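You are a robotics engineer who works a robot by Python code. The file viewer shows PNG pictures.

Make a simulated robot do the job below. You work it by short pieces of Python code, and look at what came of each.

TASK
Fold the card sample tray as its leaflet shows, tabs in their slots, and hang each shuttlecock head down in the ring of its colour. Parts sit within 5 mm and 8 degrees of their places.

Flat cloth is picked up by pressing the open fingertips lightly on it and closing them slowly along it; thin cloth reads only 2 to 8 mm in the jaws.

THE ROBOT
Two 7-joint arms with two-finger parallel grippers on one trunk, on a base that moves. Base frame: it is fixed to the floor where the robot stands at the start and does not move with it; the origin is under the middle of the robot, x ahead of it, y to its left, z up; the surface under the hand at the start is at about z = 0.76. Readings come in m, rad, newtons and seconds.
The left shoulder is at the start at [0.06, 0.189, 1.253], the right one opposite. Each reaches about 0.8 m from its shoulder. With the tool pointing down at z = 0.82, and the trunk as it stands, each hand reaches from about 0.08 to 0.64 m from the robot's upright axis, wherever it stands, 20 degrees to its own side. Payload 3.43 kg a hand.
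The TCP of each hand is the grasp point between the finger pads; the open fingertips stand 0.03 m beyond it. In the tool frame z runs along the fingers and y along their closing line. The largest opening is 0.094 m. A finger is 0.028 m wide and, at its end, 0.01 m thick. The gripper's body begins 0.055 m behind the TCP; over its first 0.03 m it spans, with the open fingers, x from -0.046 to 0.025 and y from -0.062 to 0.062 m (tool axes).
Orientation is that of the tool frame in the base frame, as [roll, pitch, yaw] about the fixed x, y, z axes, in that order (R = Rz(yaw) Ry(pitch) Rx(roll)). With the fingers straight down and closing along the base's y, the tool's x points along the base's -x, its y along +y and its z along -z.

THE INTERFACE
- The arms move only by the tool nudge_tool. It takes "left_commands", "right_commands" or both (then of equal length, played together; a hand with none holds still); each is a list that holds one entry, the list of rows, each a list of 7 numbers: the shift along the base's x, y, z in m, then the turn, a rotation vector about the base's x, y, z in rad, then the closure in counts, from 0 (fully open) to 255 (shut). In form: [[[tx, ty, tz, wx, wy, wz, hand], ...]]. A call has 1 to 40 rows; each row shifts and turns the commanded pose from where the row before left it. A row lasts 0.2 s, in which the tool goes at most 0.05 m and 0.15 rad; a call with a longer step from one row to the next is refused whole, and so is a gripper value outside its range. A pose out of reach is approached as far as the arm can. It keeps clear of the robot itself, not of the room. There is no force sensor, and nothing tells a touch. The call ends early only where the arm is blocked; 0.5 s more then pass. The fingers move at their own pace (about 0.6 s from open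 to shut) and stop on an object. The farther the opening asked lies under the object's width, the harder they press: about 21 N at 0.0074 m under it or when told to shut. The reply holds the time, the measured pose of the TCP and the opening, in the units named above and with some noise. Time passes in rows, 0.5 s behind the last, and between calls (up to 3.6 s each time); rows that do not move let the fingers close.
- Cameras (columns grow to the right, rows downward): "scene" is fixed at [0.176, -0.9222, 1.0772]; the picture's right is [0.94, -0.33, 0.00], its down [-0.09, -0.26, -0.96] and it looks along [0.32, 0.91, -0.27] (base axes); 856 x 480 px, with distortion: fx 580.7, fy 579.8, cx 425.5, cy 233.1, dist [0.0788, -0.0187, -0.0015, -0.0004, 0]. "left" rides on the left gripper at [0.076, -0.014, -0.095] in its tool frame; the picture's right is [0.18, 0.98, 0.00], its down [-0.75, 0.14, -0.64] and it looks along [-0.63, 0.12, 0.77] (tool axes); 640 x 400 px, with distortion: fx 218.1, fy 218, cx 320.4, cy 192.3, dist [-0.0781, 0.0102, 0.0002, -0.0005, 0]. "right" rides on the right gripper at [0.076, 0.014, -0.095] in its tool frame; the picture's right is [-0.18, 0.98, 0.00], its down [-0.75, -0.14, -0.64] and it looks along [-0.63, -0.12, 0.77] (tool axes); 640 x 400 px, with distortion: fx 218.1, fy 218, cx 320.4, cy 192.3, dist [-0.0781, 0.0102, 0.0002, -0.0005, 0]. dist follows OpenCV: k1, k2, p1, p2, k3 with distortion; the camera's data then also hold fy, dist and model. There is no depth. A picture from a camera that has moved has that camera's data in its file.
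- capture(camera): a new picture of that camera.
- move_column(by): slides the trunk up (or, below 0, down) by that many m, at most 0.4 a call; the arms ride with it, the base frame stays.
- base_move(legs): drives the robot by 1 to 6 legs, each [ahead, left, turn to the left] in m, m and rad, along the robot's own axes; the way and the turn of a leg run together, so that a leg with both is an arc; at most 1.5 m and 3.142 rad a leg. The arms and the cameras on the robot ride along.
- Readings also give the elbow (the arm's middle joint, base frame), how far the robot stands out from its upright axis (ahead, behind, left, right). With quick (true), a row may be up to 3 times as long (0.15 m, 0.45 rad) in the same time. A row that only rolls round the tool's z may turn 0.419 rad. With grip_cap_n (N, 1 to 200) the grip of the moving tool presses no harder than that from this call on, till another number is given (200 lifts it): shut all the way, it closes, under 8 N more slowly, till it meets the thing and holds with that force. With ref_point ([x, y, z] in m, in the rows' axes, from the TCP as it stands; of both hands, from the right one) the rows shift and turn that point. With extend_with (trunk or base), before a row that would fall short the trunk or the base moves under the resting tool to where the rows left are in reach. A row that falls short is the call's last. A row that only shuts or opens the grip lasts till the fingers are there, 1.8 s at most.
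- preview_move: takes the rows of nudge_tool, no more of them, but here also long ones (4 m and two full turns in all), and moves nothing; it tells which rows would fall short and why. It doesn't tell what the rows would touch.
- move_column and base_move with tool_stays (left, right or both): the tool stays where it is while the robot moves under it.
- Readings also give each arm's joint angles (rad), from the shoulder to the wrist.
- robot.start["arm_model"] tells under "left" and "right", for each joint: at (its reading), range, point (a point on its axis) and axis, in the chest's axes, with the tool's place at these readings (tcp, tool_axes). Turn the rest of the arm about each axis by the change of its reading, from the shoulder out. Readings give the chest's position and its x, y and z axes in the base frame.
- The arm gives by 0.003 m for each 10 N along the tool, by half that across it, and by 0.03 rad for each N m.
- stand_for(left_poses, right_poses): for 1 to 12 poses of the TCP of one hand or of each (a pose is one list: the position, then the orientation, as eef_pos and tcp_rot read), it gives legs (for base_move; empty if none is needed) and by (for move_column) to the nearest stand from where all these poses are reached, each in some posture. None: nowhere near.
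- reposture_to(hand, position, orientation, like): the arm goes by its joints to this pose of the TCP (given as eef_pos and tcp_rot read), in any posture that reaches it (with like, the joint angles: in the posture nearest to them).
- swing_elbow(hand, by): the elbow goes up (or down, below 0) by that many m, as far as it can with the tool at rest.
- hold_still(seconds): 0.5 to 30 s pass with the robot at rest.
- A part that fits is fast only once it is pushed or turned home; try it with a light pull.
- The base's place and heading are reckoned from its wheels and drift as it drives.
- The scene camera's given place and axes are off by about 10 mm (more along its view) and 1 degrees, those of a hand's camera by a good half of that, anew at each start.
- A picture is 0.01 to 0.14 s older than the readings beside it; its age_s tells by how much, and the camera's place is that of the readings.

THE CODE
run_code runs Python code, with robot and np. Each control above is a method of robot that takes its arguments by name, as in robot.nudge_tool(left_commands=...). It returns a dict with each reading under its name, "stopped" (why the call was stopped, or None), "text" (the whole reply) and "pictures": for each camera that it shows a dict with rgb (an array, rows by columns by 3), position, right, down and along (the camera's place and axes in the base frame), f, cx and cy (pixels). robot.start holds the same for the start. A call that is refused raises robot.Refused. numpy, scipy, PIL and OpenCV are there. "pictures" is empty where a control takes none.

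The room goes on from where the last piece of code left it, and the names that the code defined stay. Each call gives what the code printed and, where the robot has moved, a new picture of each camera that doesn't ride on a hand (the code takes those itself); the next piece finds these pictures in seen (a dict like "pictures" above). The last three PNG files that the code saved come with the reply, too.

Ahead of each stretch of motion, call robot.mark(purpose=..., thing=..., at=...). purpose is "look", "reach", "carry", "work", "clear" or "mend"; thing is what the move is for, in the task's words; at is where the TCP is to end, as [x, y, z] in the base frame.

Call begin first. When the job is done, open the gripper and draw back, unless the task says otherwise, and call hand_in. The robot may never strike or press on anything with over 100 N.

Request:
begin()

```text
The code runs in /workdir/runs/start0.
t: 0.0
left_eef_pos: [0.4796, 0.0632, 1.0673]
left_tcp_rot: [3.14, -0.001, 3.141]
left_opening: 0.0941
left_joint angles: [-0.288, 0.592, 0.3, 1.552, -0.002, 0.696, 0.291]
left_elbow: [0.2857, 0.1221, 1.4585]
right_eef_pos: [0.3127, -0.2734, 1.0423]
right_tcp_rot: [-3.141, -0.001, -3.142]
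right_opening: 0.0938
right_joint angles: [0.318, 0.061, 0.754, 2.021, 0.0, 0.307, -0.319]
right_elbow: [0.2014, -0.2331, 1.4952]
trunk travel left (down, up): [-0.825, 0.165]
robot x, y, heading: [0.0017, -0.0001, 0.001]
stands out: [0.529, 0.23, 0.27, 0.334]
chest position: [0.0024, -0.0, 1.2531]
chest axes: [[1.0, 0.0, -0.0015], [0.0, 1.0, 0.0006], [0.0015, -0.0006, 1.0]]
at 0 s; pictures: scene
```

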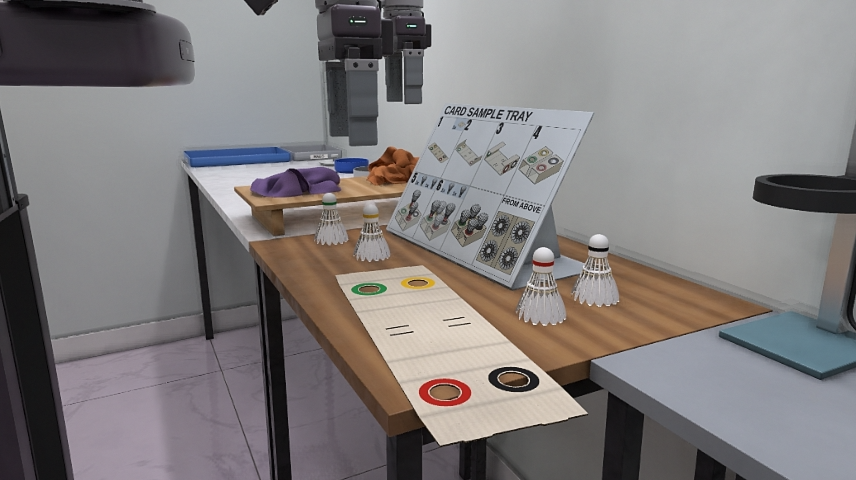

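```python
from PIL import Image
import cv2, json
print(robot.start.keys())
print(robot.start['arm_model'])
P={}
for c in ['scene','left','right']:
    r=robot.capture(camera=c)
    p=r['pictures'][c]; P[c]=p
    print(c,{k:v for k,v in p.items() if k!='rgb'})
    im=Image.fromarray(p['rgb']); 
    im.resize((im.width*2,im.height*2),Image.LANCZOS).save(f'{c}0.png')
print(r['text'])
```

```text
dict_keys(['stopped', 'text', 't', 'left_eef_pos', 'left_tcp_rot', 'left_opening', 'left_joint angles', 'left_elbow', 'right_eef_pos', 'right_tcp_rot', 'right_opening', 'right_joint angles', 'right_elbow', 'trunk travel left (down, up)', 'robot x, y, heading', 'stands out', 'chest position', 'chest axes', 'pictures', 'arm_model'])
{'left': {'at': [-0.28833, 0.59114, 0.30002, 1.55177, -0.00244, 0.69674, 0.2906], 'range': [[-2.25147, 2.25147], [-0.31416, 2.70526], [-0.45379, 1.65806], [0.03491, 2.56563], [-2.86234, 2.86234], [-2.00713, 0.95993], [-3.00197, 3.00197]], 'point': [[0.0583, 0.1895, -0.0996], [0.0581, 0.1896, 0.0004], [0.1427, 0.1645, 0.1323], [0.2819, 0.1232, 0.2054], [0.3608, 0.0998, 0.1615], [0.4744, 0.0661, 0.0209], [0.4747, 0.0661, -0.0491]], 'axis': [[-0.0015, 0.0006, 1.0], [0.2844, 0.9587, -0.0002], [0.2844, 0.9587, -0.0002], [0.2844, 0.9587, -0.0002], [-0.6177, 0.1834, 0.7647], [0.2862, 0.9582, 0.0014], [-0.0038, -0.0003, 1.0]], 'slides': [False, False, False, False, False, False, False], 'tcp': [0.4752, 0.0662, -0.1841], 'tool_axes': [[-1.0, -0.0004, -0.0038], [-0.0004, 1.0, 0.0003], [0.0038, 0.0003, -1.0]]}, 'right': {'at': [0.31852, 0.06039, 0.75328, 2.02109, 0.00052, 0.30631, -0.31905], 'range': [[-2.25147, 2.25147], [-0.31416, 2.70526], [-0.45379, 1.65806], [0.03491, 2.56563], [-2.86234, 2.86234], [-2.00713, 0.95993], [-3.00197, 3.00197]], 'point': [[0.0583, -0.1881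, -0.0994], [0.0581, -0.1881, 0.0006], [0.067, -0.191, 0.1591], [0.1991, -0.2345, 0.2431], [0.2554, -0.2531, 0.1712], [0.3084, -0.2706, -0.004], [0.3086, -0.2706, -0.074]], 'axis': [[0.0015, -0.0006, -1.0], [0.3131, 0.9497, -0.0001], [0.3131, 0.9497, -0.0001], [0.3131, 0.9497, -0.0001], [0.2883, -0.0951, -0.9528], [0.3136, 0.9495, 0.0001], [0.002, -0.0006, -1.0]], 'slides': [False, False, False, False, False, False, False], 'tcp': [0.3088, -0.2707, -0.209], 'tool_axes': [[-1.0, -0.0001, -0.002], [-0.0001, 1.0, -0.0006], [0.002, -0.0006, -1.0]]}}
scene {'position': array([ 0.176 , -0.9222,  1.0772]), 'right': array([ 0.9438, -0.3306,  0.    ]), 'down': array([-0.0901, -0.2571, -0.9622]), 'along': array([ 0.3181,  0.9081, -0.2724]), 'f': 580.7, 'cx': 425.5, 'cy': 233.1, 'fy': 579.8, 'dist': array([ 0.0788, -0.0187, -0.0015, -0.0004,  0.    ]), 'model': 'radial', 'age_s': 0.034}
left {'position': array([0.4023, 0.0503, 1.1611]), 'right': array([-0.1842,  0.9829,  0.0016]), 'down': array([0.7546, 0.1404, 0.6409]), 'along': array([ 0.6298,  0.1193, -0.7676]), 'f': 218.1, 'cx': 320.4, 'cy': 192.3, 'fy': 218.0, 'dist': array([-0.0781,  0.0102,  0.0002, -0.0005,  0.    ]), 'model': 'radial', 'age_s': 0.034}
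right {'position': array([ 0.2344, -0.2586,  1.1368]), 'right': array([0.186 , 0.9825, 0.0013]), 'down': array([ 0.7546, -0.1437,  0.6404]), 'along': array([ 0.6294, -0.1181, -0.7681]), 'f': 218.1, 'cx': 320.4, 'cy': 192.3, 'fy': 218.0, 'dist': array([-0.0781,  0.0102,  0.0002, -0.0005,  0.    ]), 'model': 'radial', 'age_s': 0.047}
taken
at 0 s; pictures: scene0.png, left0.png, right0.png
```

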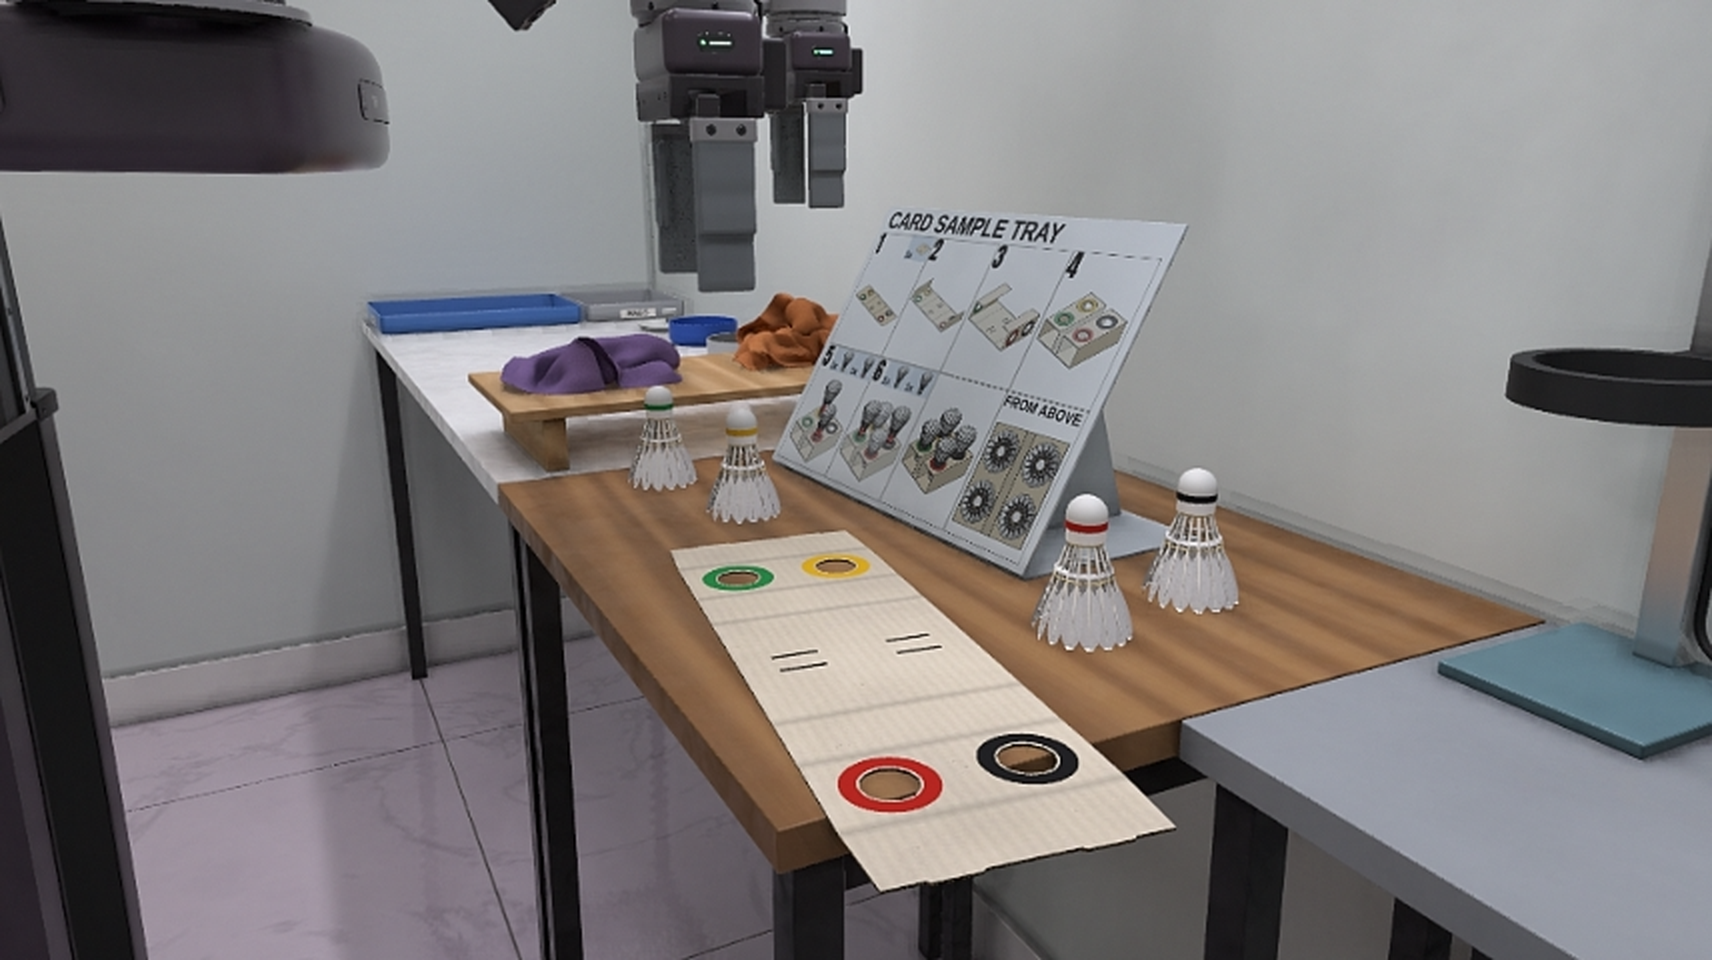

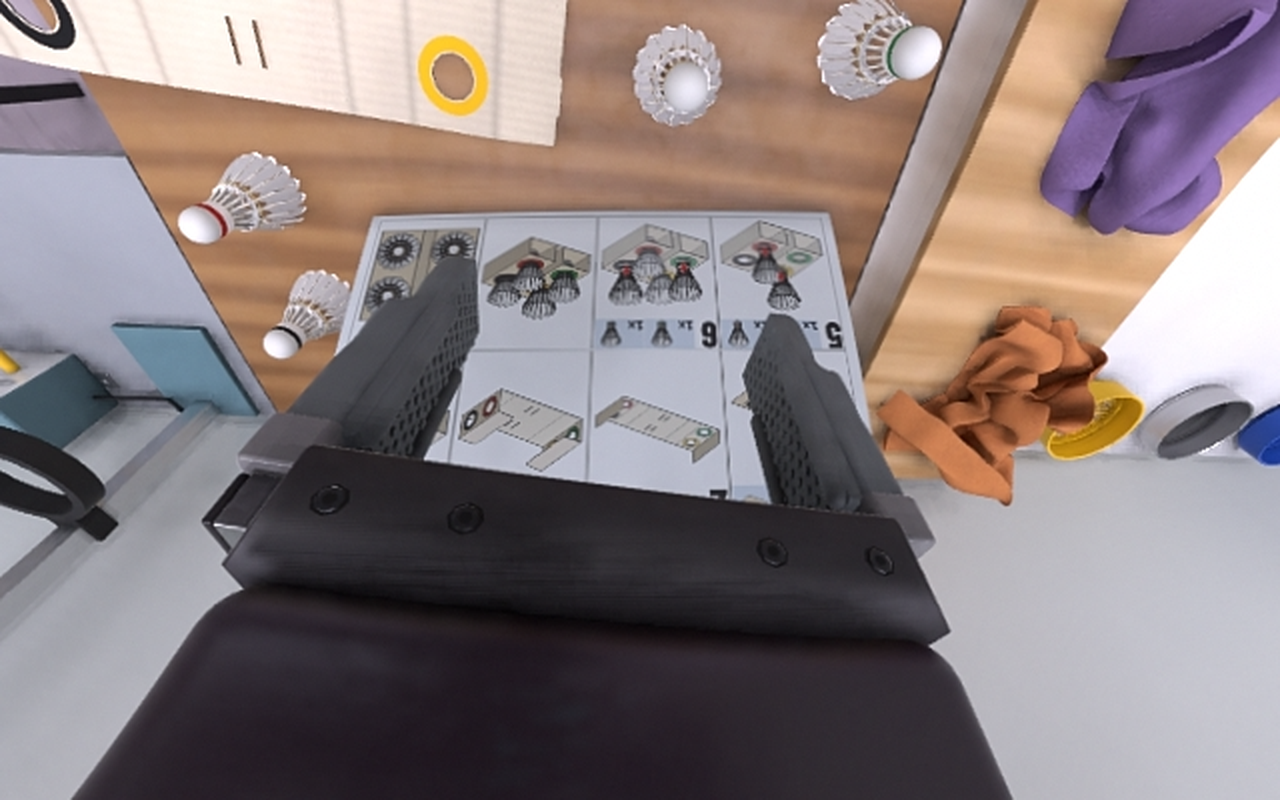

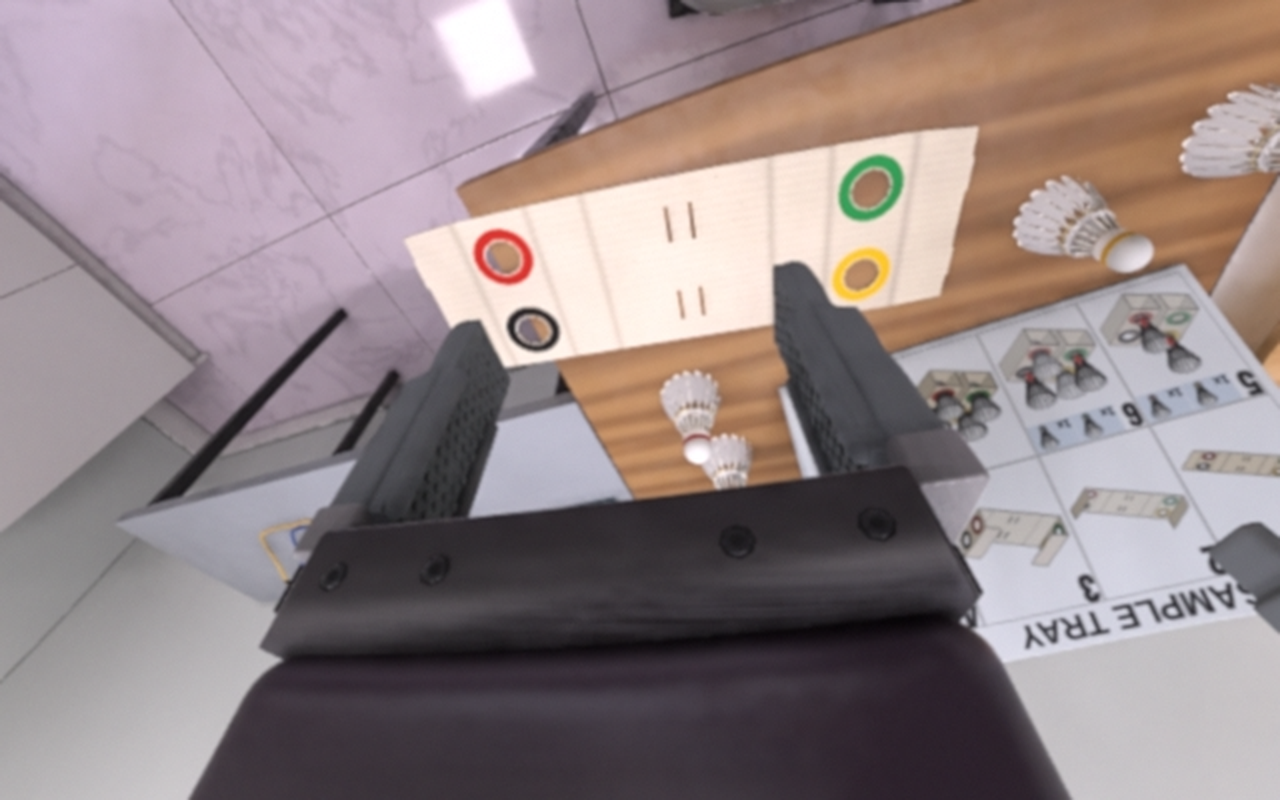

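```python
def crop(p,box,s,name,rot=0):
    im=Image.fromarray(p['rgb'] if isinstance(p,dict) else p).crop(box)
    im=im.resize((int(im.width*s),int(im.height*s)),Image.BICUBIC)
    if rot: im=im.rotate(rot,expand=True)
    im.save(name)
def avg(cam,n=8):
    L=[robot.capture(camera=cam)['pictures'][cam] for i in range(n)]
    p=dict(L[-1]); p['rgb']=np.mean([l['rgb'].astype(float) for l in L],0).round().astype(np.uint8)
    for k in ['position','right','down','along']: p[k]=np.mean([l[k] for l in L],0)
    return p
for c in P: P[c]=avg(c)
crop(P['scene'],(380,95,600,295),6,'a.png')
crop(P['left'],(160,95,440,260),5,'b.png',180)
crop(P['right'],(440,120,640,340),6,'c.png',180)
```

```text
at 0 s; pictures: a.png, b.png, c.png
```

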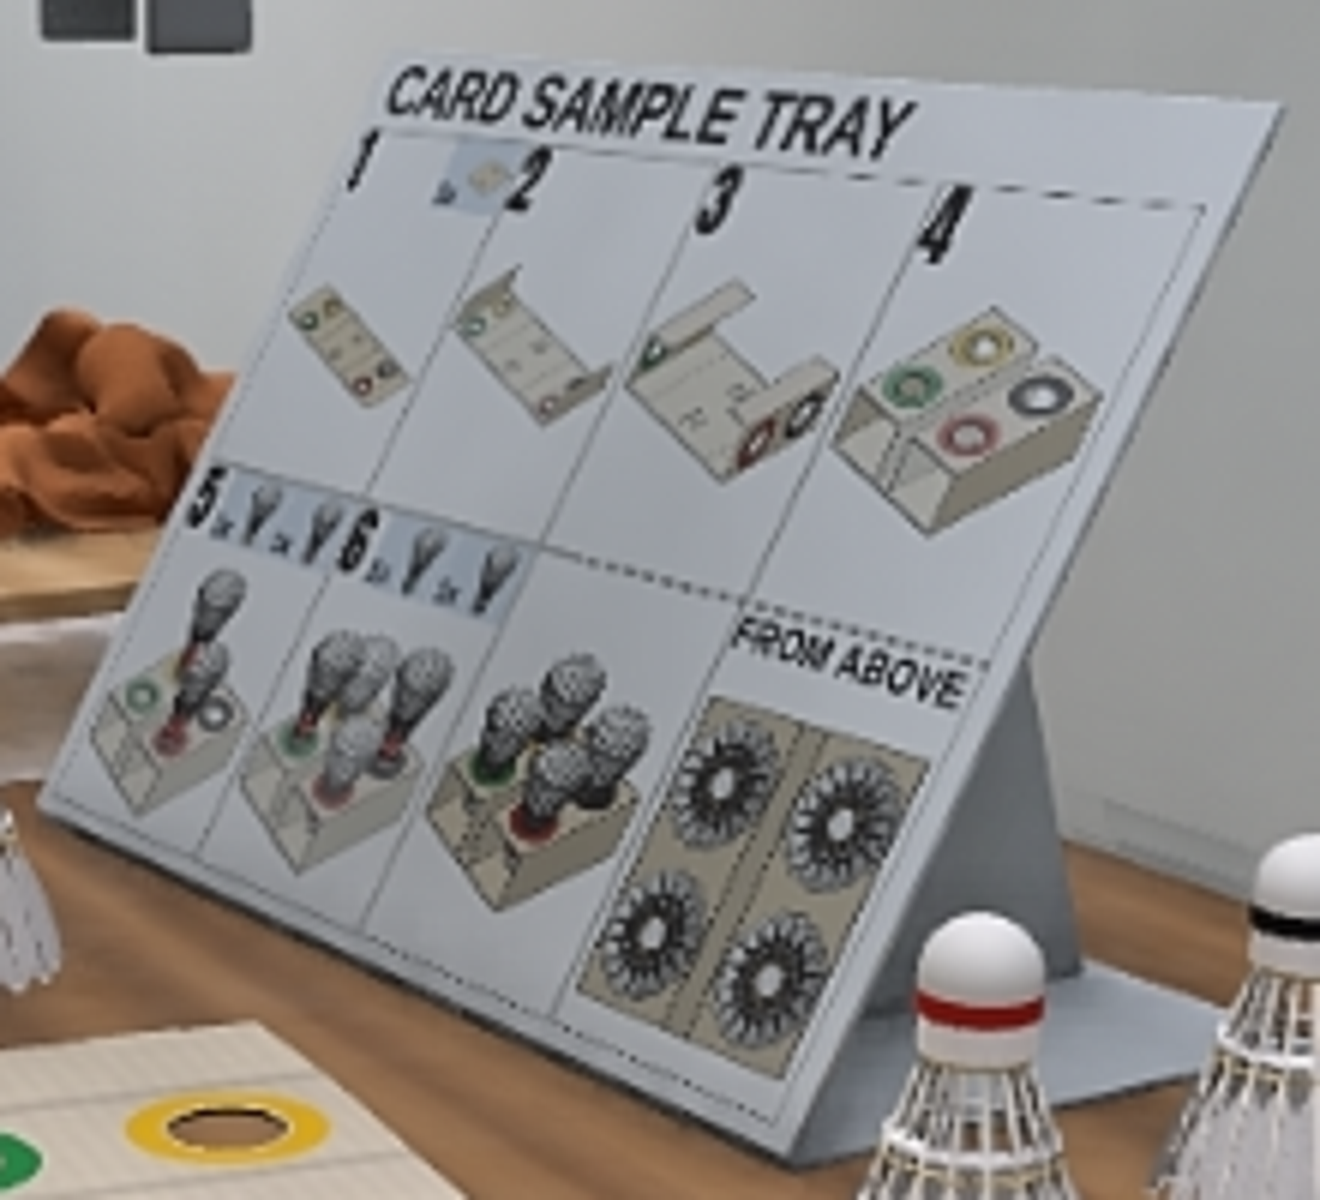

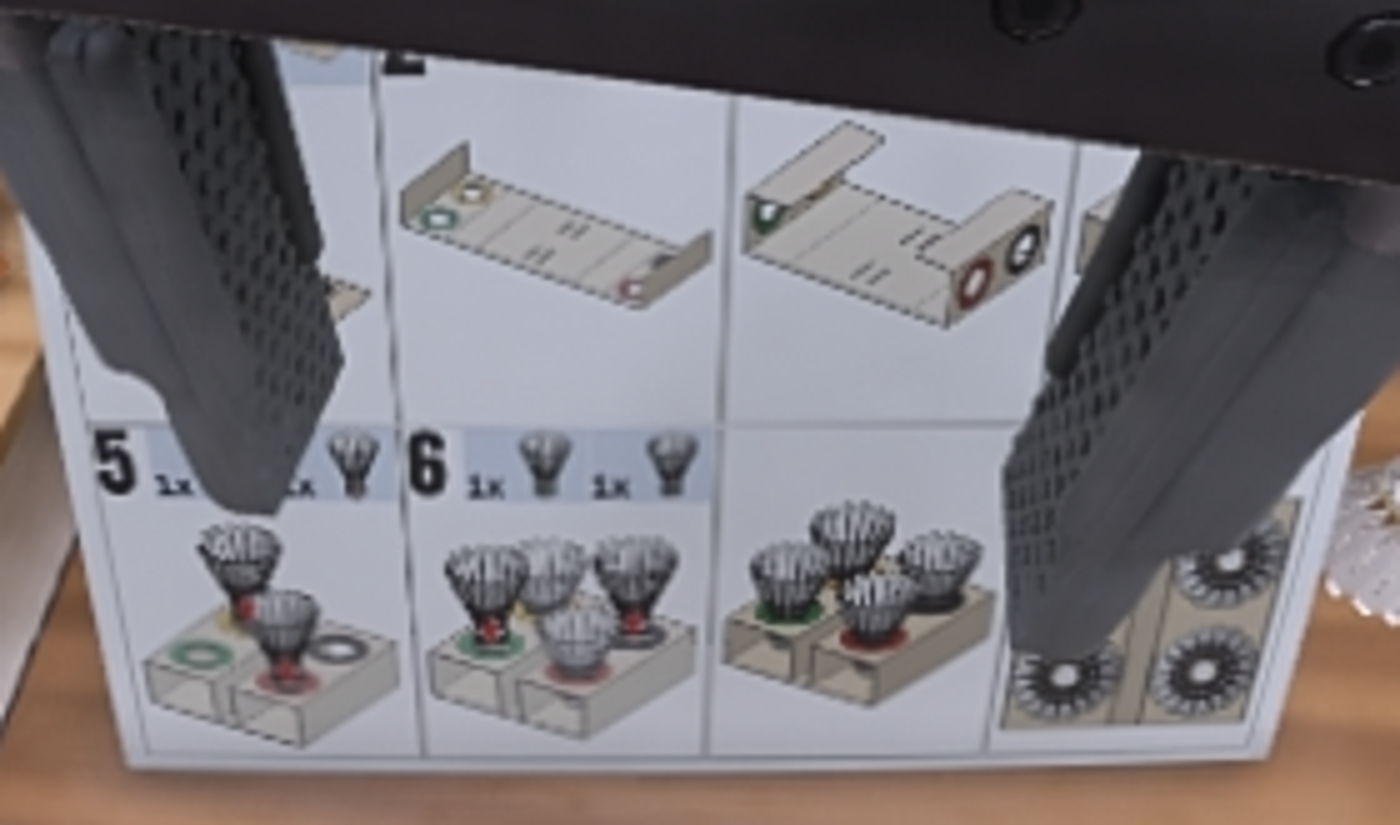

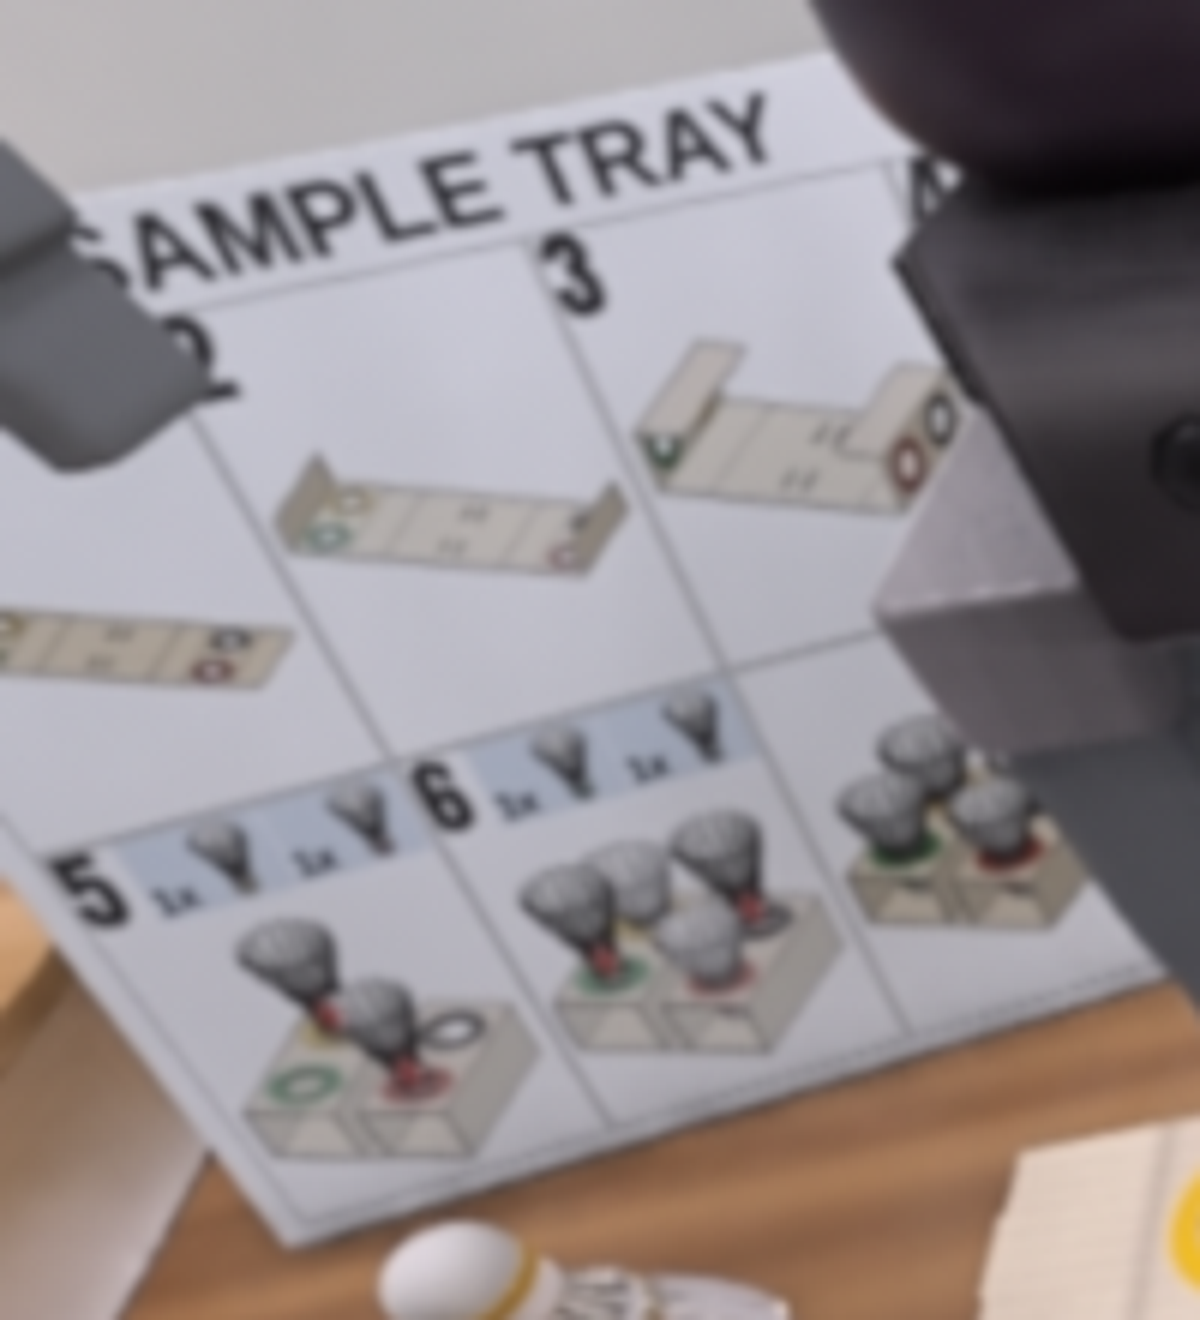

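```python
crop(P['scene'],(320,250,600,460),6,'a.png')
crop(P['left'],(0,0,320,140),5,'b.png')
crop(P['right'],(190,50,500,200),5,'c.png')
```

```text
at 0 s; pictures: a.png, b.png, c.png
```

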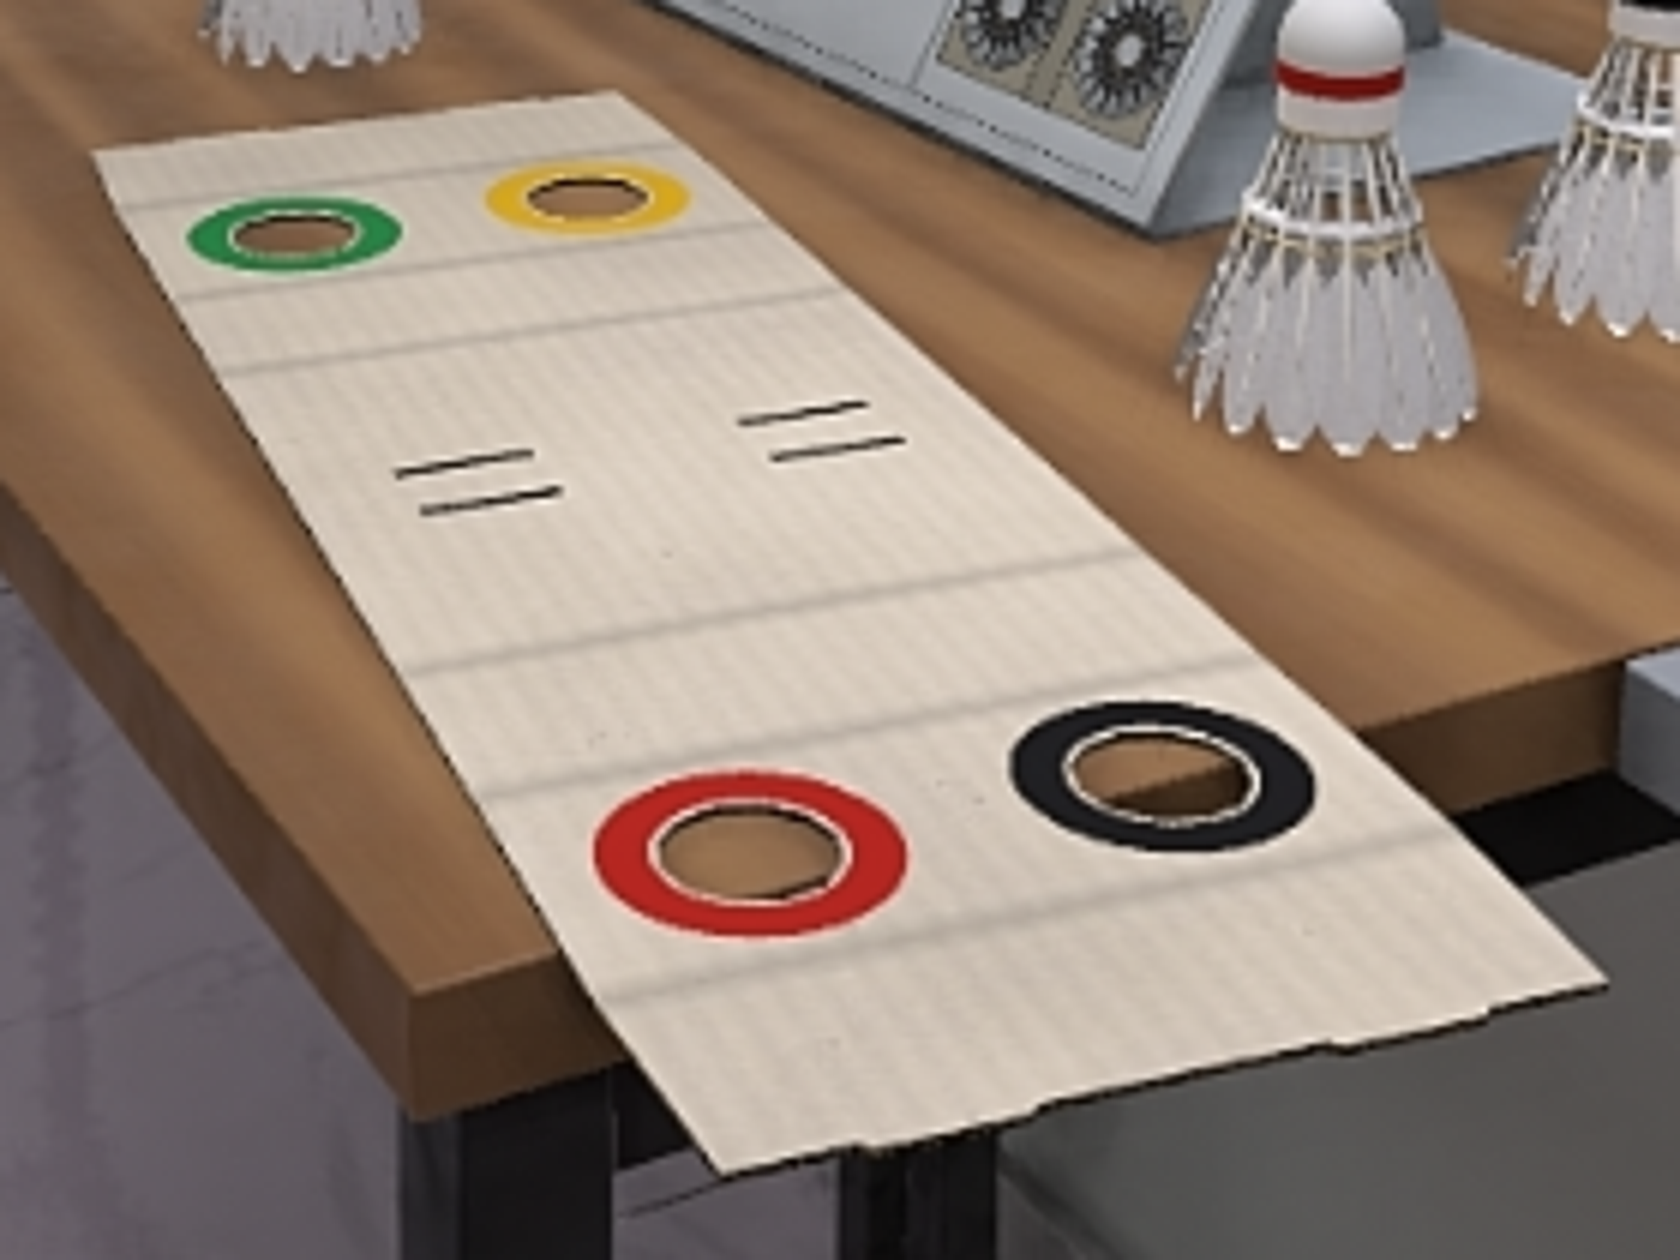

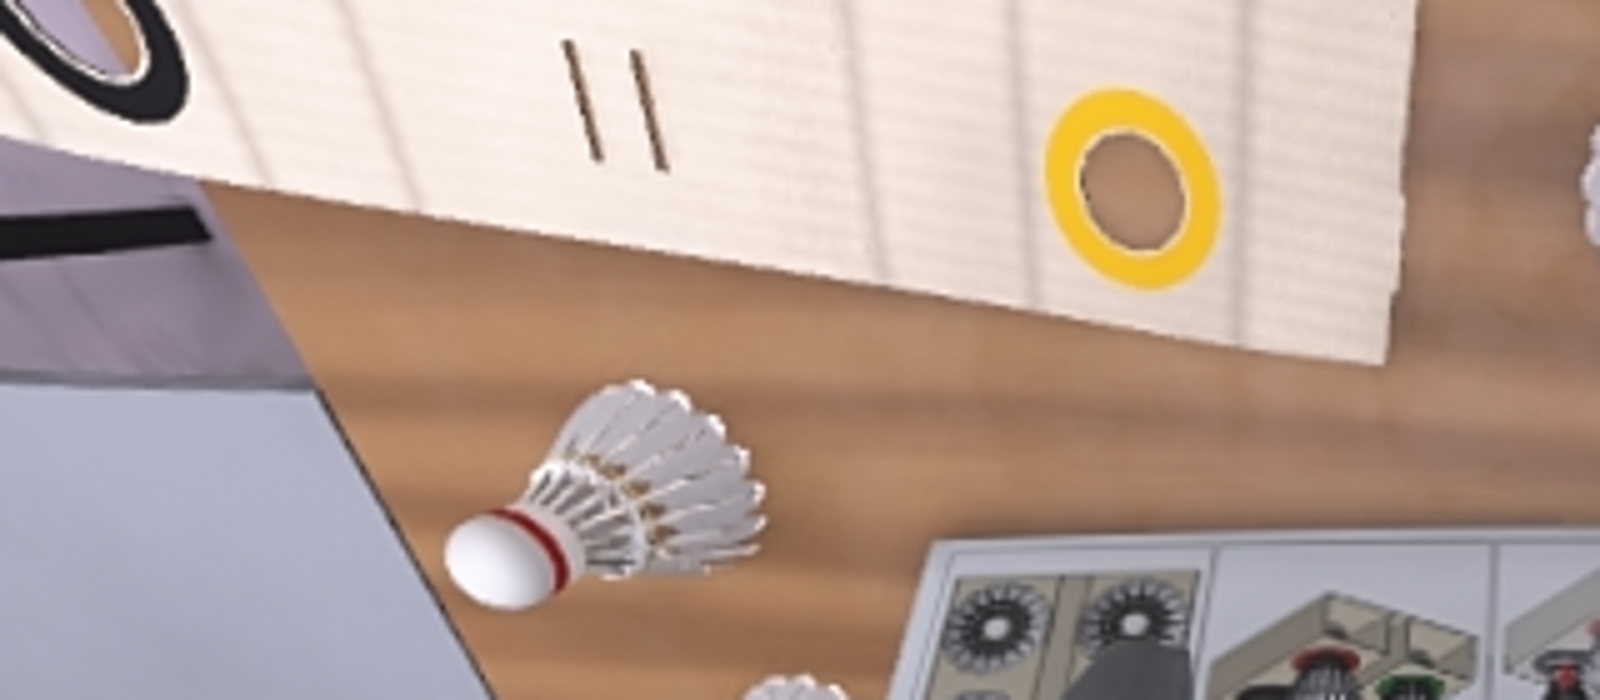

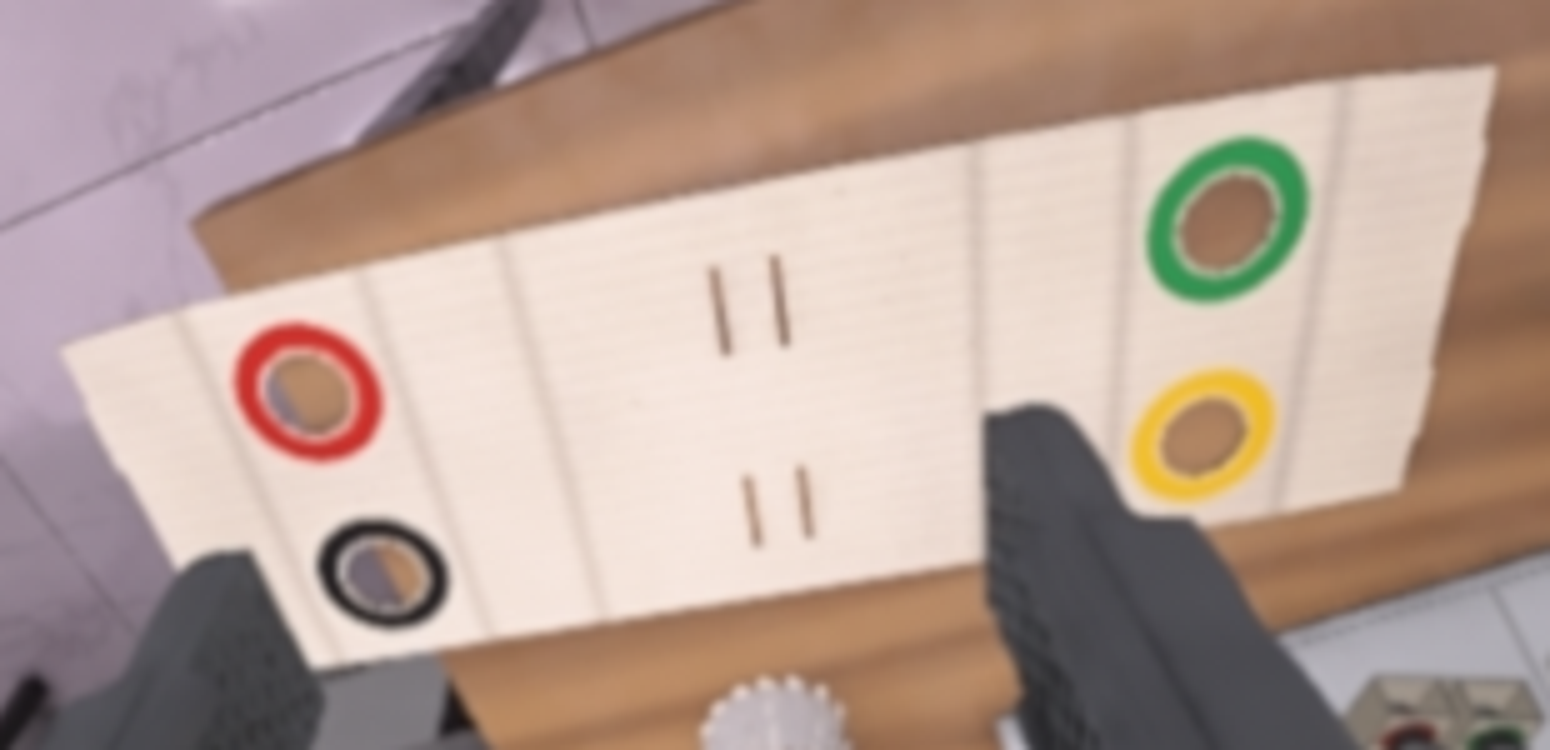

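```python
from scipy.spatial.transform import Rotation as Rot
from scipy.optimize import least_squares
np.set_printoptions(precision=4,suppress=True,linewidth=160)
def camR(p):
    R=np.stack([p['right'],p['down'],p['along']],1).astype(float)
    u,s,vt=np.linalg.svd(R); return u@vt
def Kof(p): return np.array([[p['f'],0,p['cx']],[0,p['fy'],p['cy']],[0,0,1.]])
CAL={'scene':np.zeros(6),'left':np.zeros(6),'right':np.zeros(6)}  # camera-frame corrections
def pose(p,c):
    R=camR(p); return np.array(p['position'])+R@c[:3], R@Rot.from_rotvec(c[3:]).as_matrix()
def proj(p,X,c):
    t,R=pose(p,c); Y=(np.atleast_2d(X)-t)@R
    x=Y[:,0]/Y[:,2]; y=Y[:,1]/Y[:,2]; k1,k2,p1,p2,k3=p['dist']; r2=x*x+y*y
    d=1+k1*r2+k2*r2*r2
    xd=x*d+2*p1*x*y+p2*(r2+2*x*x); yd=y*d+p1*(r2+2*y*y)+2*p2*x*y
    return np.stack([p['f']*xd+p['cx'],p['fy']*yd+p['cy']],1)
def ray(p,uv,c):
    t,R=pose(p,c)
    n=cv2.undistortPointsIter(np.array(uv,float).reshape(-1,1,2),Kof(p),np.array(p['dist']),None,None,(3,100,1e-10)).reshape(-1,2)
    d=np.c_[n,np.ones(len(n))]@R.T
    return t,d/np.linalg.norm(d,axis=1,keepdims=True)
def onz(p,uv,z,c):
    t,d=ray(p,uv,c); return t+d*((z-t[2])/d[:,2:3])
def un(xy,o,s): return np.array(xy,float)/s+np.array(o)-0.5
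S=lambda *a:un(a,(320,250),6); Rr=lambda *a:un(a,(190,50),5); Ll=lambda *a:un(a,(0,0),5)
obs={
'cg':dict(scene=S(93,153),right=Rr(1497,65)),
'cy':dict(scene=S(617,91),right=Rr(1401,489),left=Ll(1385,365)),
'cr':dict(scene=S(722,1172),right=Rr(60,350)),
'g':dict(scene=S(294,233),right=Rr(1228,219)),
'y':dict(scene=S(588,198),right=Rr(1204,435),left=Ll(1133,189)),
'r':dict(scene=S(751,850),right=Rr(309,392)),
'k':dict(scene=S(1162,774),right=Rr(383,573)),
'sLn0':dict(scene=S(395,473),right=Rr(775,255)),
'sLn1':dict(scene=S(533,453),right=Rr(786,347)),
'sRn0':dict(scene=S(420,512),right=Rr(714,267)),
'sRn1':dict(scene=S(563,490),right=Rr(727,355)),
'sLf0':dict(scene=S(738,422),right=Rr(801,466),left=Ll(635,50)),
'sLf1':dict(scene=S(868,403),right=Rr(810,538),left=Ll(664,171)),
'sRf0':dict(scene=S(770,458),right=Rr(747,476),left=Ll(568,40)),
'sRf1':dict(scene=S(906,439),right=Rr(758,547),left=Ll(599,161)),
'tc':dict(scene=S(412,995),right=Rr(190,221)),
'hr':dict(scene=np.array([543,256.5]),left=np.array([99.5,111.5]),right=np.array([348,225.])),
'hy':dict(scene=np.array([369.8,208.5]),left=np.array([342.5,44.5]),right=np.array([564,126.])),
'hg':dict(scene=np.array([329,198.5]),left=np.array([457.5,26])),
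'hk':dict(scene=np.array([598.5,243]),left=np.array([139.5,171])),
}
def tri(o,Ps=None):
    A=np.zeros((3,3));b=np.zeros(3)
    for c,uv in o.items():
        t,d=ray((Ps or P)[c],[uv],CAL[c]); M=np.eye(3)-np.outer(d[0],d[0]);A+=M;b+=M@t
    X=np.linalg.solve(A,b)
    return X,{c:(proj((Ps or P)[c],X,CAL[c])[0]-uv).round(1) for c,uv in o.items()}
for k,o in obs.items(): print(k,*tri(o))
```

```text
cg [0.3374 0.0105 0.7381] {'scene': array([-1.2,  0.3]), 'right': array([-0.3,  1.3])}
cy [ 0.4899 -0.0045  0.7495] {'scene': array([-0.9, -2.6]), 'right': array([-4.2,  0.1]), 'left': array([2.7, 0.2])}
cr [ 0.3373 -0.5001  0.7523] {'scene': array([-0.2,  0.1]), 'right': array([0. , 0.1])}
g [ 0.3744 -0.0785  0.7416] {'scene': array([-0.9,  0.3]), 'right': array([-0.1,  0.9])}
y [ 0.4517 -0.0886  0.7499] {'scene': array([-1.6, -2.3]), 'right': array([-3.5,  0.2]), 'left': array([2.7, 1.3])}
r [ 0.3736 -0.4161  0.7505] {'scene': array([-0.9,  0.4]), 'right': array([0.1, 0.6])}
k [ 0.4547 -0.4155  0.7502] {'scene': array([-0.2,  0.1]), 'right': array([0. , 0.1])}
sLn0 [ 0.3583 -0.2386  0.7461] {'scene': array([-0.7,  0.3]), 'right': array([0. , 0.6])}
sLn1 [ 0.3911 -0.2386  0.7462] {'scene': array([-0.,  0.]), 'right': array([0., 0.])}
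sRn0 [ 0.3581 -0.2602  0.7466] {'scene': array([-0.5,  0.2]), 'right': array([0. , 0.4])}
sRn1 [ 0.3905 -0.2604  0.7468] {'scene': array([-0.4,  0.2]), 'right': array([0. , 0.3])}
sLf0 [ 0.4358 -0.2428  0.7516] {'scene': array([-1.8, -1.9]), 'right': array([-2.3, -0.4]), 'left': array([2.7, 2.7])}
sLf1 [ 0.468  -0.2427  0.7517] {'scene': array([-1.5, -2. ]), 'right': array([-2.3, -0.5]), 'left': array([2.6, 2.2])}
sRf0 [ 0.4357 -0.2636  0.7518] {'scene': array([-1.6, -1.9]), 'right': array([-2.1, -0.6]), 'left': array([2.7, 2.7])}
sRf1 [ 0.4681 -0.264   0.7519] {'scene': array([-1.7, -2. ]), 'right': array([-2.2, -0.6]), 'left': array([2.7, 2.5])}
tc [ 0.3069 -0.4346  0.7479] {'scene': array([-1.1,  0.4]), 'right': array([0.1, 0.7])}
hr [ 0.5707 -0.2696  0.8372] {'scene': array([-1., -3.]), 'left': array([2.8, 1.9]), 'right': array([-2.4, -1.5])}
hy [0.4209 0.0872 0.8348] {'scene': array([-0.5, -1.9]), 'left': array([ 3.3, -1.5]), 'right': array([-5.6,  1.3])}
hg [0.3715 0.2248 0.825 ] {'scene': array([-0.2, -0. ]), 'left': array([-0.2,  0.3])}
hk [ 0.6789 -0.2438  0.835 ] {'scene': array([ 0.7, -0.7]), 'left': array([ 0.3, -0.7])}
at 0 s; pictures: none, as the robot has not moved
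```

```python
names=list(obs)
X0=np.array([tri(obs[k])[0] for k in names])
flat=['g','y','r','k','sLn0','sLn1','sRn0','sRn1','sLf0','sLf1','sRf0','sRf1']
heads=['hr','hy','hg','hk']
sig={'scene':np.array([.007,.007,.012,.012,.012,.012]),'left':np.array([.004]*3+[.007]*3),'right':np.array([.004]*3+[.007]*3)}
def res(v):
    C={c:v[6*i:6*i+6] for i,c in enumerate(['scene','left','right'])}
    z=v[18];zh=v[19]; X=v[20:].reshape(-1,3); r=[]
    for k,x in zip(names,X):
        for c,uv in obs[k].items(): r+=list((proj(P[c],x,C[c])[0]-uv)/(1.0 if k in heads else 0.35))
        if k in flat: r.append((x[2]-z)/0.0005)
        if k=='tc': r.append((x[2]-z+0.002)/0.001)
        if k in heads: r.append((x[2]-zh)/0.001)
    for c in C: r+=list(C[c]/sig[c])
    r.append((z-0.762)/0.005)
    return np.array(r)
s=least_squares(res,np.r_[np.zeros(18),.76,.84,X0.ravel()],x_scale=0.01)
v=s.x
for i,c in enumerate(['scene','left','right']): CAL[c]=v[6*i:6*i+6].copy(); print(c,CAL[c])
print(v[18:20],s.cost)
for k in names: print(k,*tri(obs[k]))
def rect(p,c,z,xr,yr,ppm=3000):
    # top view: robot's ahead is up, left is left
    ys=np.arange(yr[1],yr[0],-1/ppm); xs=np.arange(xr[1],xr[0],-1/ppm)
    Y,X=np.meshgrid(ys,xs); W=np.stack([X.ravel(),Y.ravel(),np.full(X.size,z)],1)
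    uv=proj(p,W,c).astype(np.float32).reshape(X.shape+(2,))
    return cv2.remap(p['rgb'],uv[...,0],uv[...,1],cv2.INTER_CUBIC)
ims=[rect(P[c],CAL[c],v[18],(0.30,0.52),(-0.53,0.05),2500) for c in ['scene','right','left']]
Image.fromarray(np.vstack(ims)).save('a.png')
```

```text
scene [-0.0042 -0.001   0.0014  0.0121  0.0019  0.0054]
left [ 0.0006  0.0002 -0.0023 -0.0009  0.0051 -0.0106]
right [-0.0005  0.0014  0.0026 -0.0001 -0.0064  0.0067]
[0.7603 0.8436] 13.157593738343657
cg [ 0.3347 -0.0069  0.7594] {'scene': array([-0.,  0.]), 'right': array([-0.,  0.])}
cy [ 0.4881 -0.0075  0.7602] {'scene': array([ 0.1, -0.1]), 'right': array([-0.1,  0. ]), 'left': array([ 0.1, -0.1])}
cr [ 0.3347 -0.4963  0.7606] {'scene': array([ 0.4, -0.2]), 'right': array([-0.1, -0.2])}
g [ 0.3705 -0.09    0.7602] {'scene': array([-0.2,  0.1]), 'right': array([-0. ,  0.2])}
y [ 0.4505 -0.0902  0.7599] {'scene': array([-0.3, -0. ]), 'right': array([-0.1,  0.1]), 'left': array([0.1, 0.2])}
r [ 0.3704 -0.414   0.7605] {'scene': array([-0.5,  0.3]), 'right': array([0. , 0.3])}
k [ 0.4499 -0.4143  0.7603] {'scene': array([-0.4,  0.3]), 'right': array([0. , 0.3])}
sLn0 [ 0.3553 -0.2416  0.7602] {'scene': array([-0.,  0.]), 'right': array([0., 0.])}
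sLn1 [ 0.3872 -0.242   0.7603] {'scene': array([ 0.3, -0.2]), 'right': array([-0. , -0.3])}
sRn0 [ 0.3552 -0.2624  0.7602] {'scene': array([ 0.1, -0. ]), 'right': array([-0. , -0.1])}
sRn1 [ 0.3867 -0.2629  0.7604] {'scene': array([-0.,  0.]), 'right': array([0., 0.])}
sLf0 [ 0.4349 -0.2422  0.7604] {'scene': array([-0.1,  0. ]), 'right': array([-0., -0.]), 'left': array([-0. ,  0.1])}
sLf1 [ 0.4669 -0.2421  0.7603] {'scene': array([ 0.1, -0. ]), 'right': array([ 0. , -0.1]), 'left': array([-0.1,  0. ])}
sRf0 [ 0.4349 -0.2628  0.7604] {'scene': array([ 0.2, -0.1]), 'right': array([ 0. , -0.2]), 'left': array([-0.1, -0. ])}
sRf1 [ 0.4669 -0.2631  0.7603] {'scene': array([ 0. , -0.1]), 'right': array([-0. , -0.1]), 'left': array([0. , 0.1])}
tc [ 0.305  -0.4316  0.7574] {'scene': array([-0.1,  0. ]), 'right': array([0. , 0.1])}
hr [ 0.5692 -0.269   0.8435] {'scene': array([ 0.4, -0.3]), 'left': array([-0.2,  0.1]), 'right': array([ 0.1, -0.4])}
hy [0.42   0.0818 0.8457] {'scene': array([0.5, 0.8]), 'left': array([-0.1, -1.4]), 'right': array([1.4, 0.7])}
hg [0.3698 0.2153 0.8433] {'scene': array([0.1, 0. ]), 'left': array([ 0.1, -0.1])}
hk [ 0.6783 -0.2376  0.8429] {'scene': array([ 0.3, -0.3]), 'left': array([ 0.1, -0.3])}
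at 0 s; pictures: a.png
```

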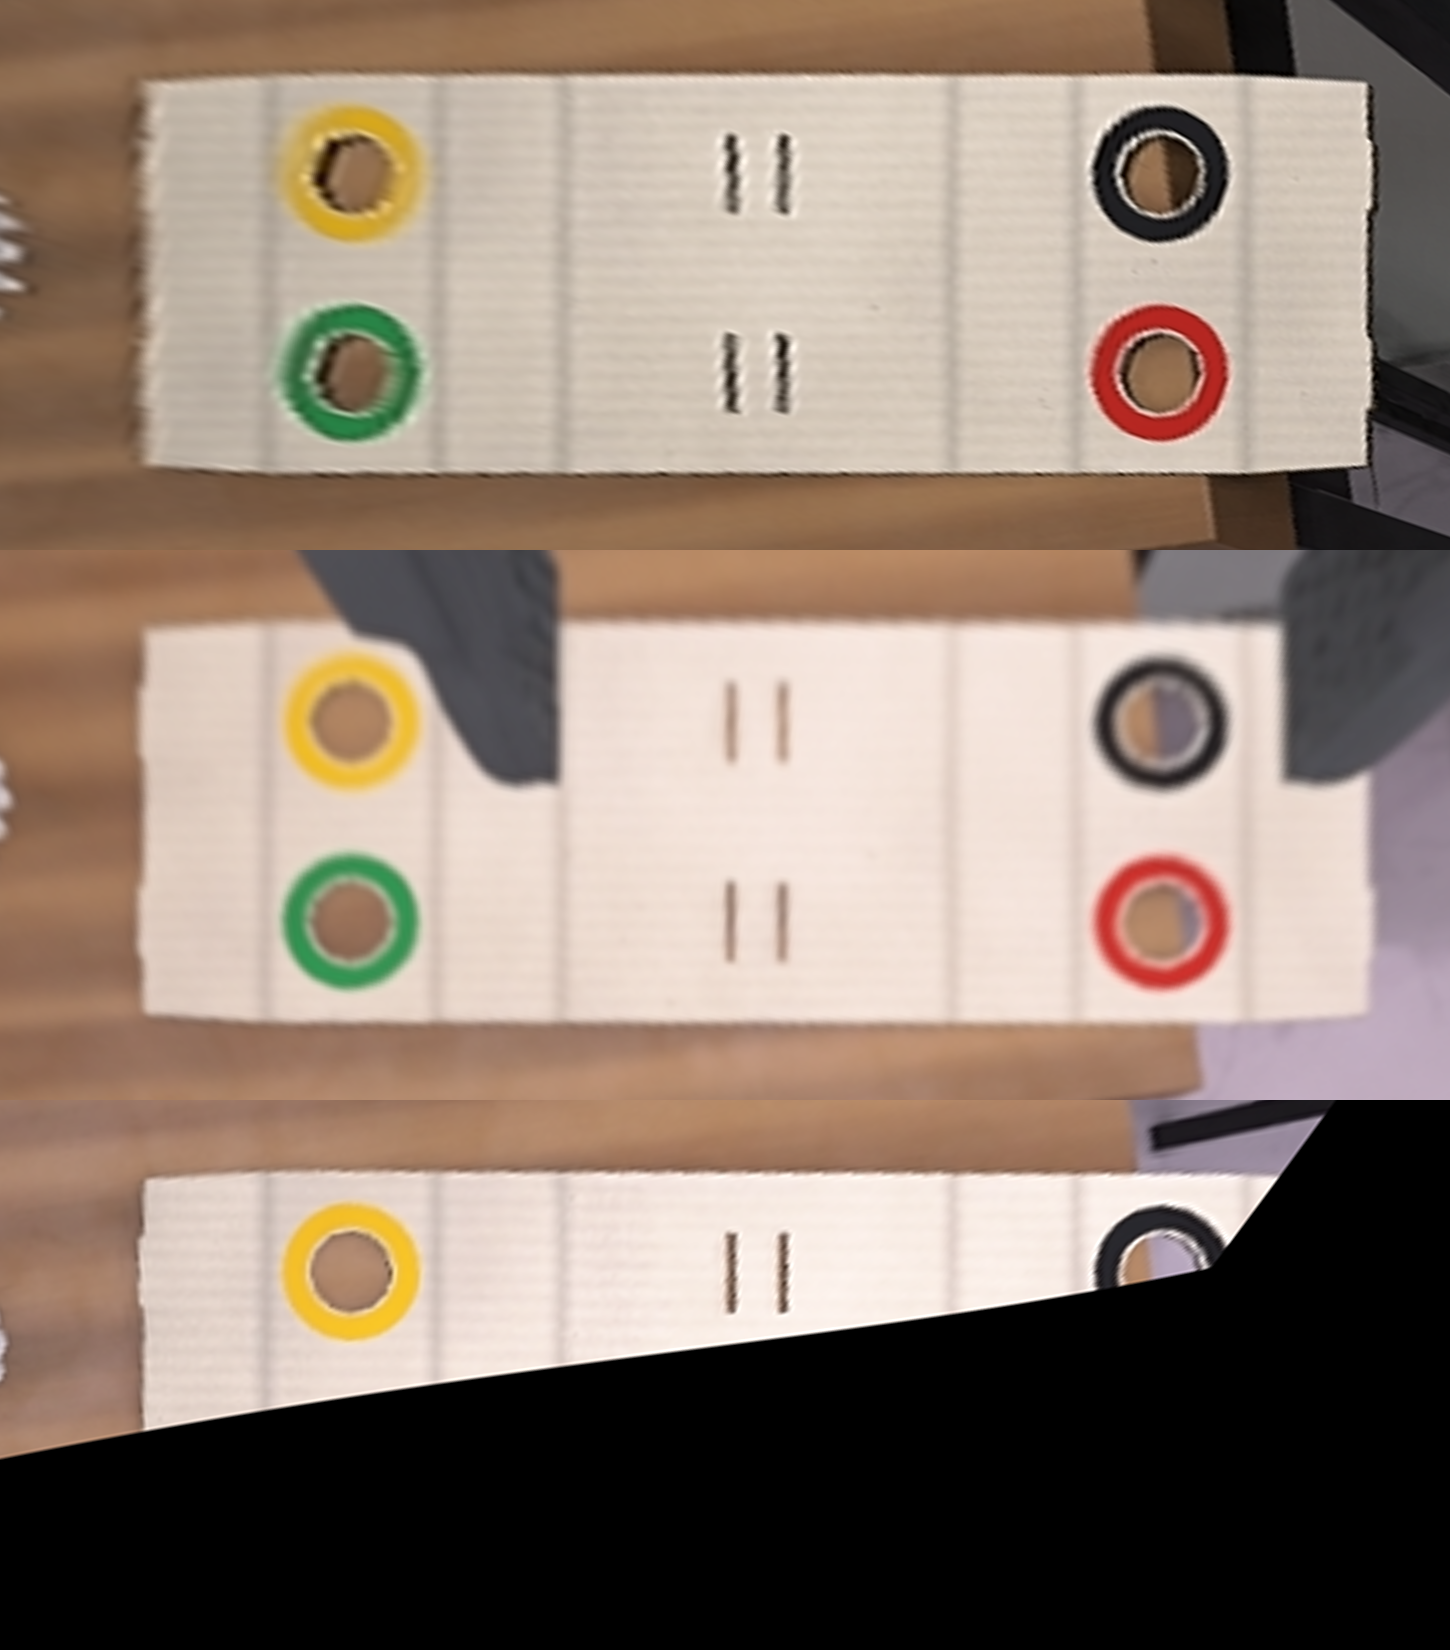

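```python
ZT=0.7585
for n,uv in dict(corner_nr=(388.5,415.3),corner_nl=(249,242),corner_fr=(772,310.5),grey=(590,360),lf_r=(512,287),lf_l=(387,229),lf_back=(600,265)).items():
    print(n,onz(P['scene'],[uv],ZT,CAL['scene'])[0])
for n,uv in dict(e1=(486,0),e2=(350,48),e3=(229,94)).items():
    print(n,onz(P['right'],[uv],ZT,CAL['right'])[0])
for n,uv in dict(lf_r=(186,107),lf_l=(415,106),e=(483,0),e2=(424,150)).items():
    print(n,onz(P['left'],[uv],ZT,CAL['left'])[0])
print('leaflet top',tri(dict(scene=np.array([445.5,104]),left=np.array([430,240.]))))
ims=[rect(P[c],CAL[c],ZT,(0.1,0.9),(-0.7,0.4),800) for c in ['scene','right']]
Image.fromarray(np.vstack(ims)).save('a.png')
crop(P['scene'],(500,225,640,335),9,'b.png')
crop(P['scene'],(300,0,450,160),8,'c.png')
```

```text
corner_nr [ 0.3049 -0.4333  0.7585]
corner_nl [0.2136 0.2539 0.7585]
corner_fr [ 0.8755 -0.3588  0.7585]
grey [ 0.5556 -0.4024  0.7585]
lf_r [ 0.5843 -0.157   0.7585]
lf_l [0.4989 0.2569 0.7585]
lf_back [ 0.778  -0.1111  0.7585]
e1 [ 0.2511 -0.0288  0.7585]
e2 [ 0.2803 -0.2231  0.7585]
e3 [ 0.3057 -0.4288  0.7585]
lf_r [ 0.5771 -0.1725  0.7585]
lf_l [0.4936 0.2475 0.7585]
e [0.322  0.2796 0.7585]
e2 [0.5751 0.3086 0.7585]
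leaflet top (array([0.601 , 0.2202, 1.0101]), {'scene': array([-8.3,  6. ]), 'left': array([-7.1, 15. ])})
at 0 s; pictures: a.png, b.png, c.png
```

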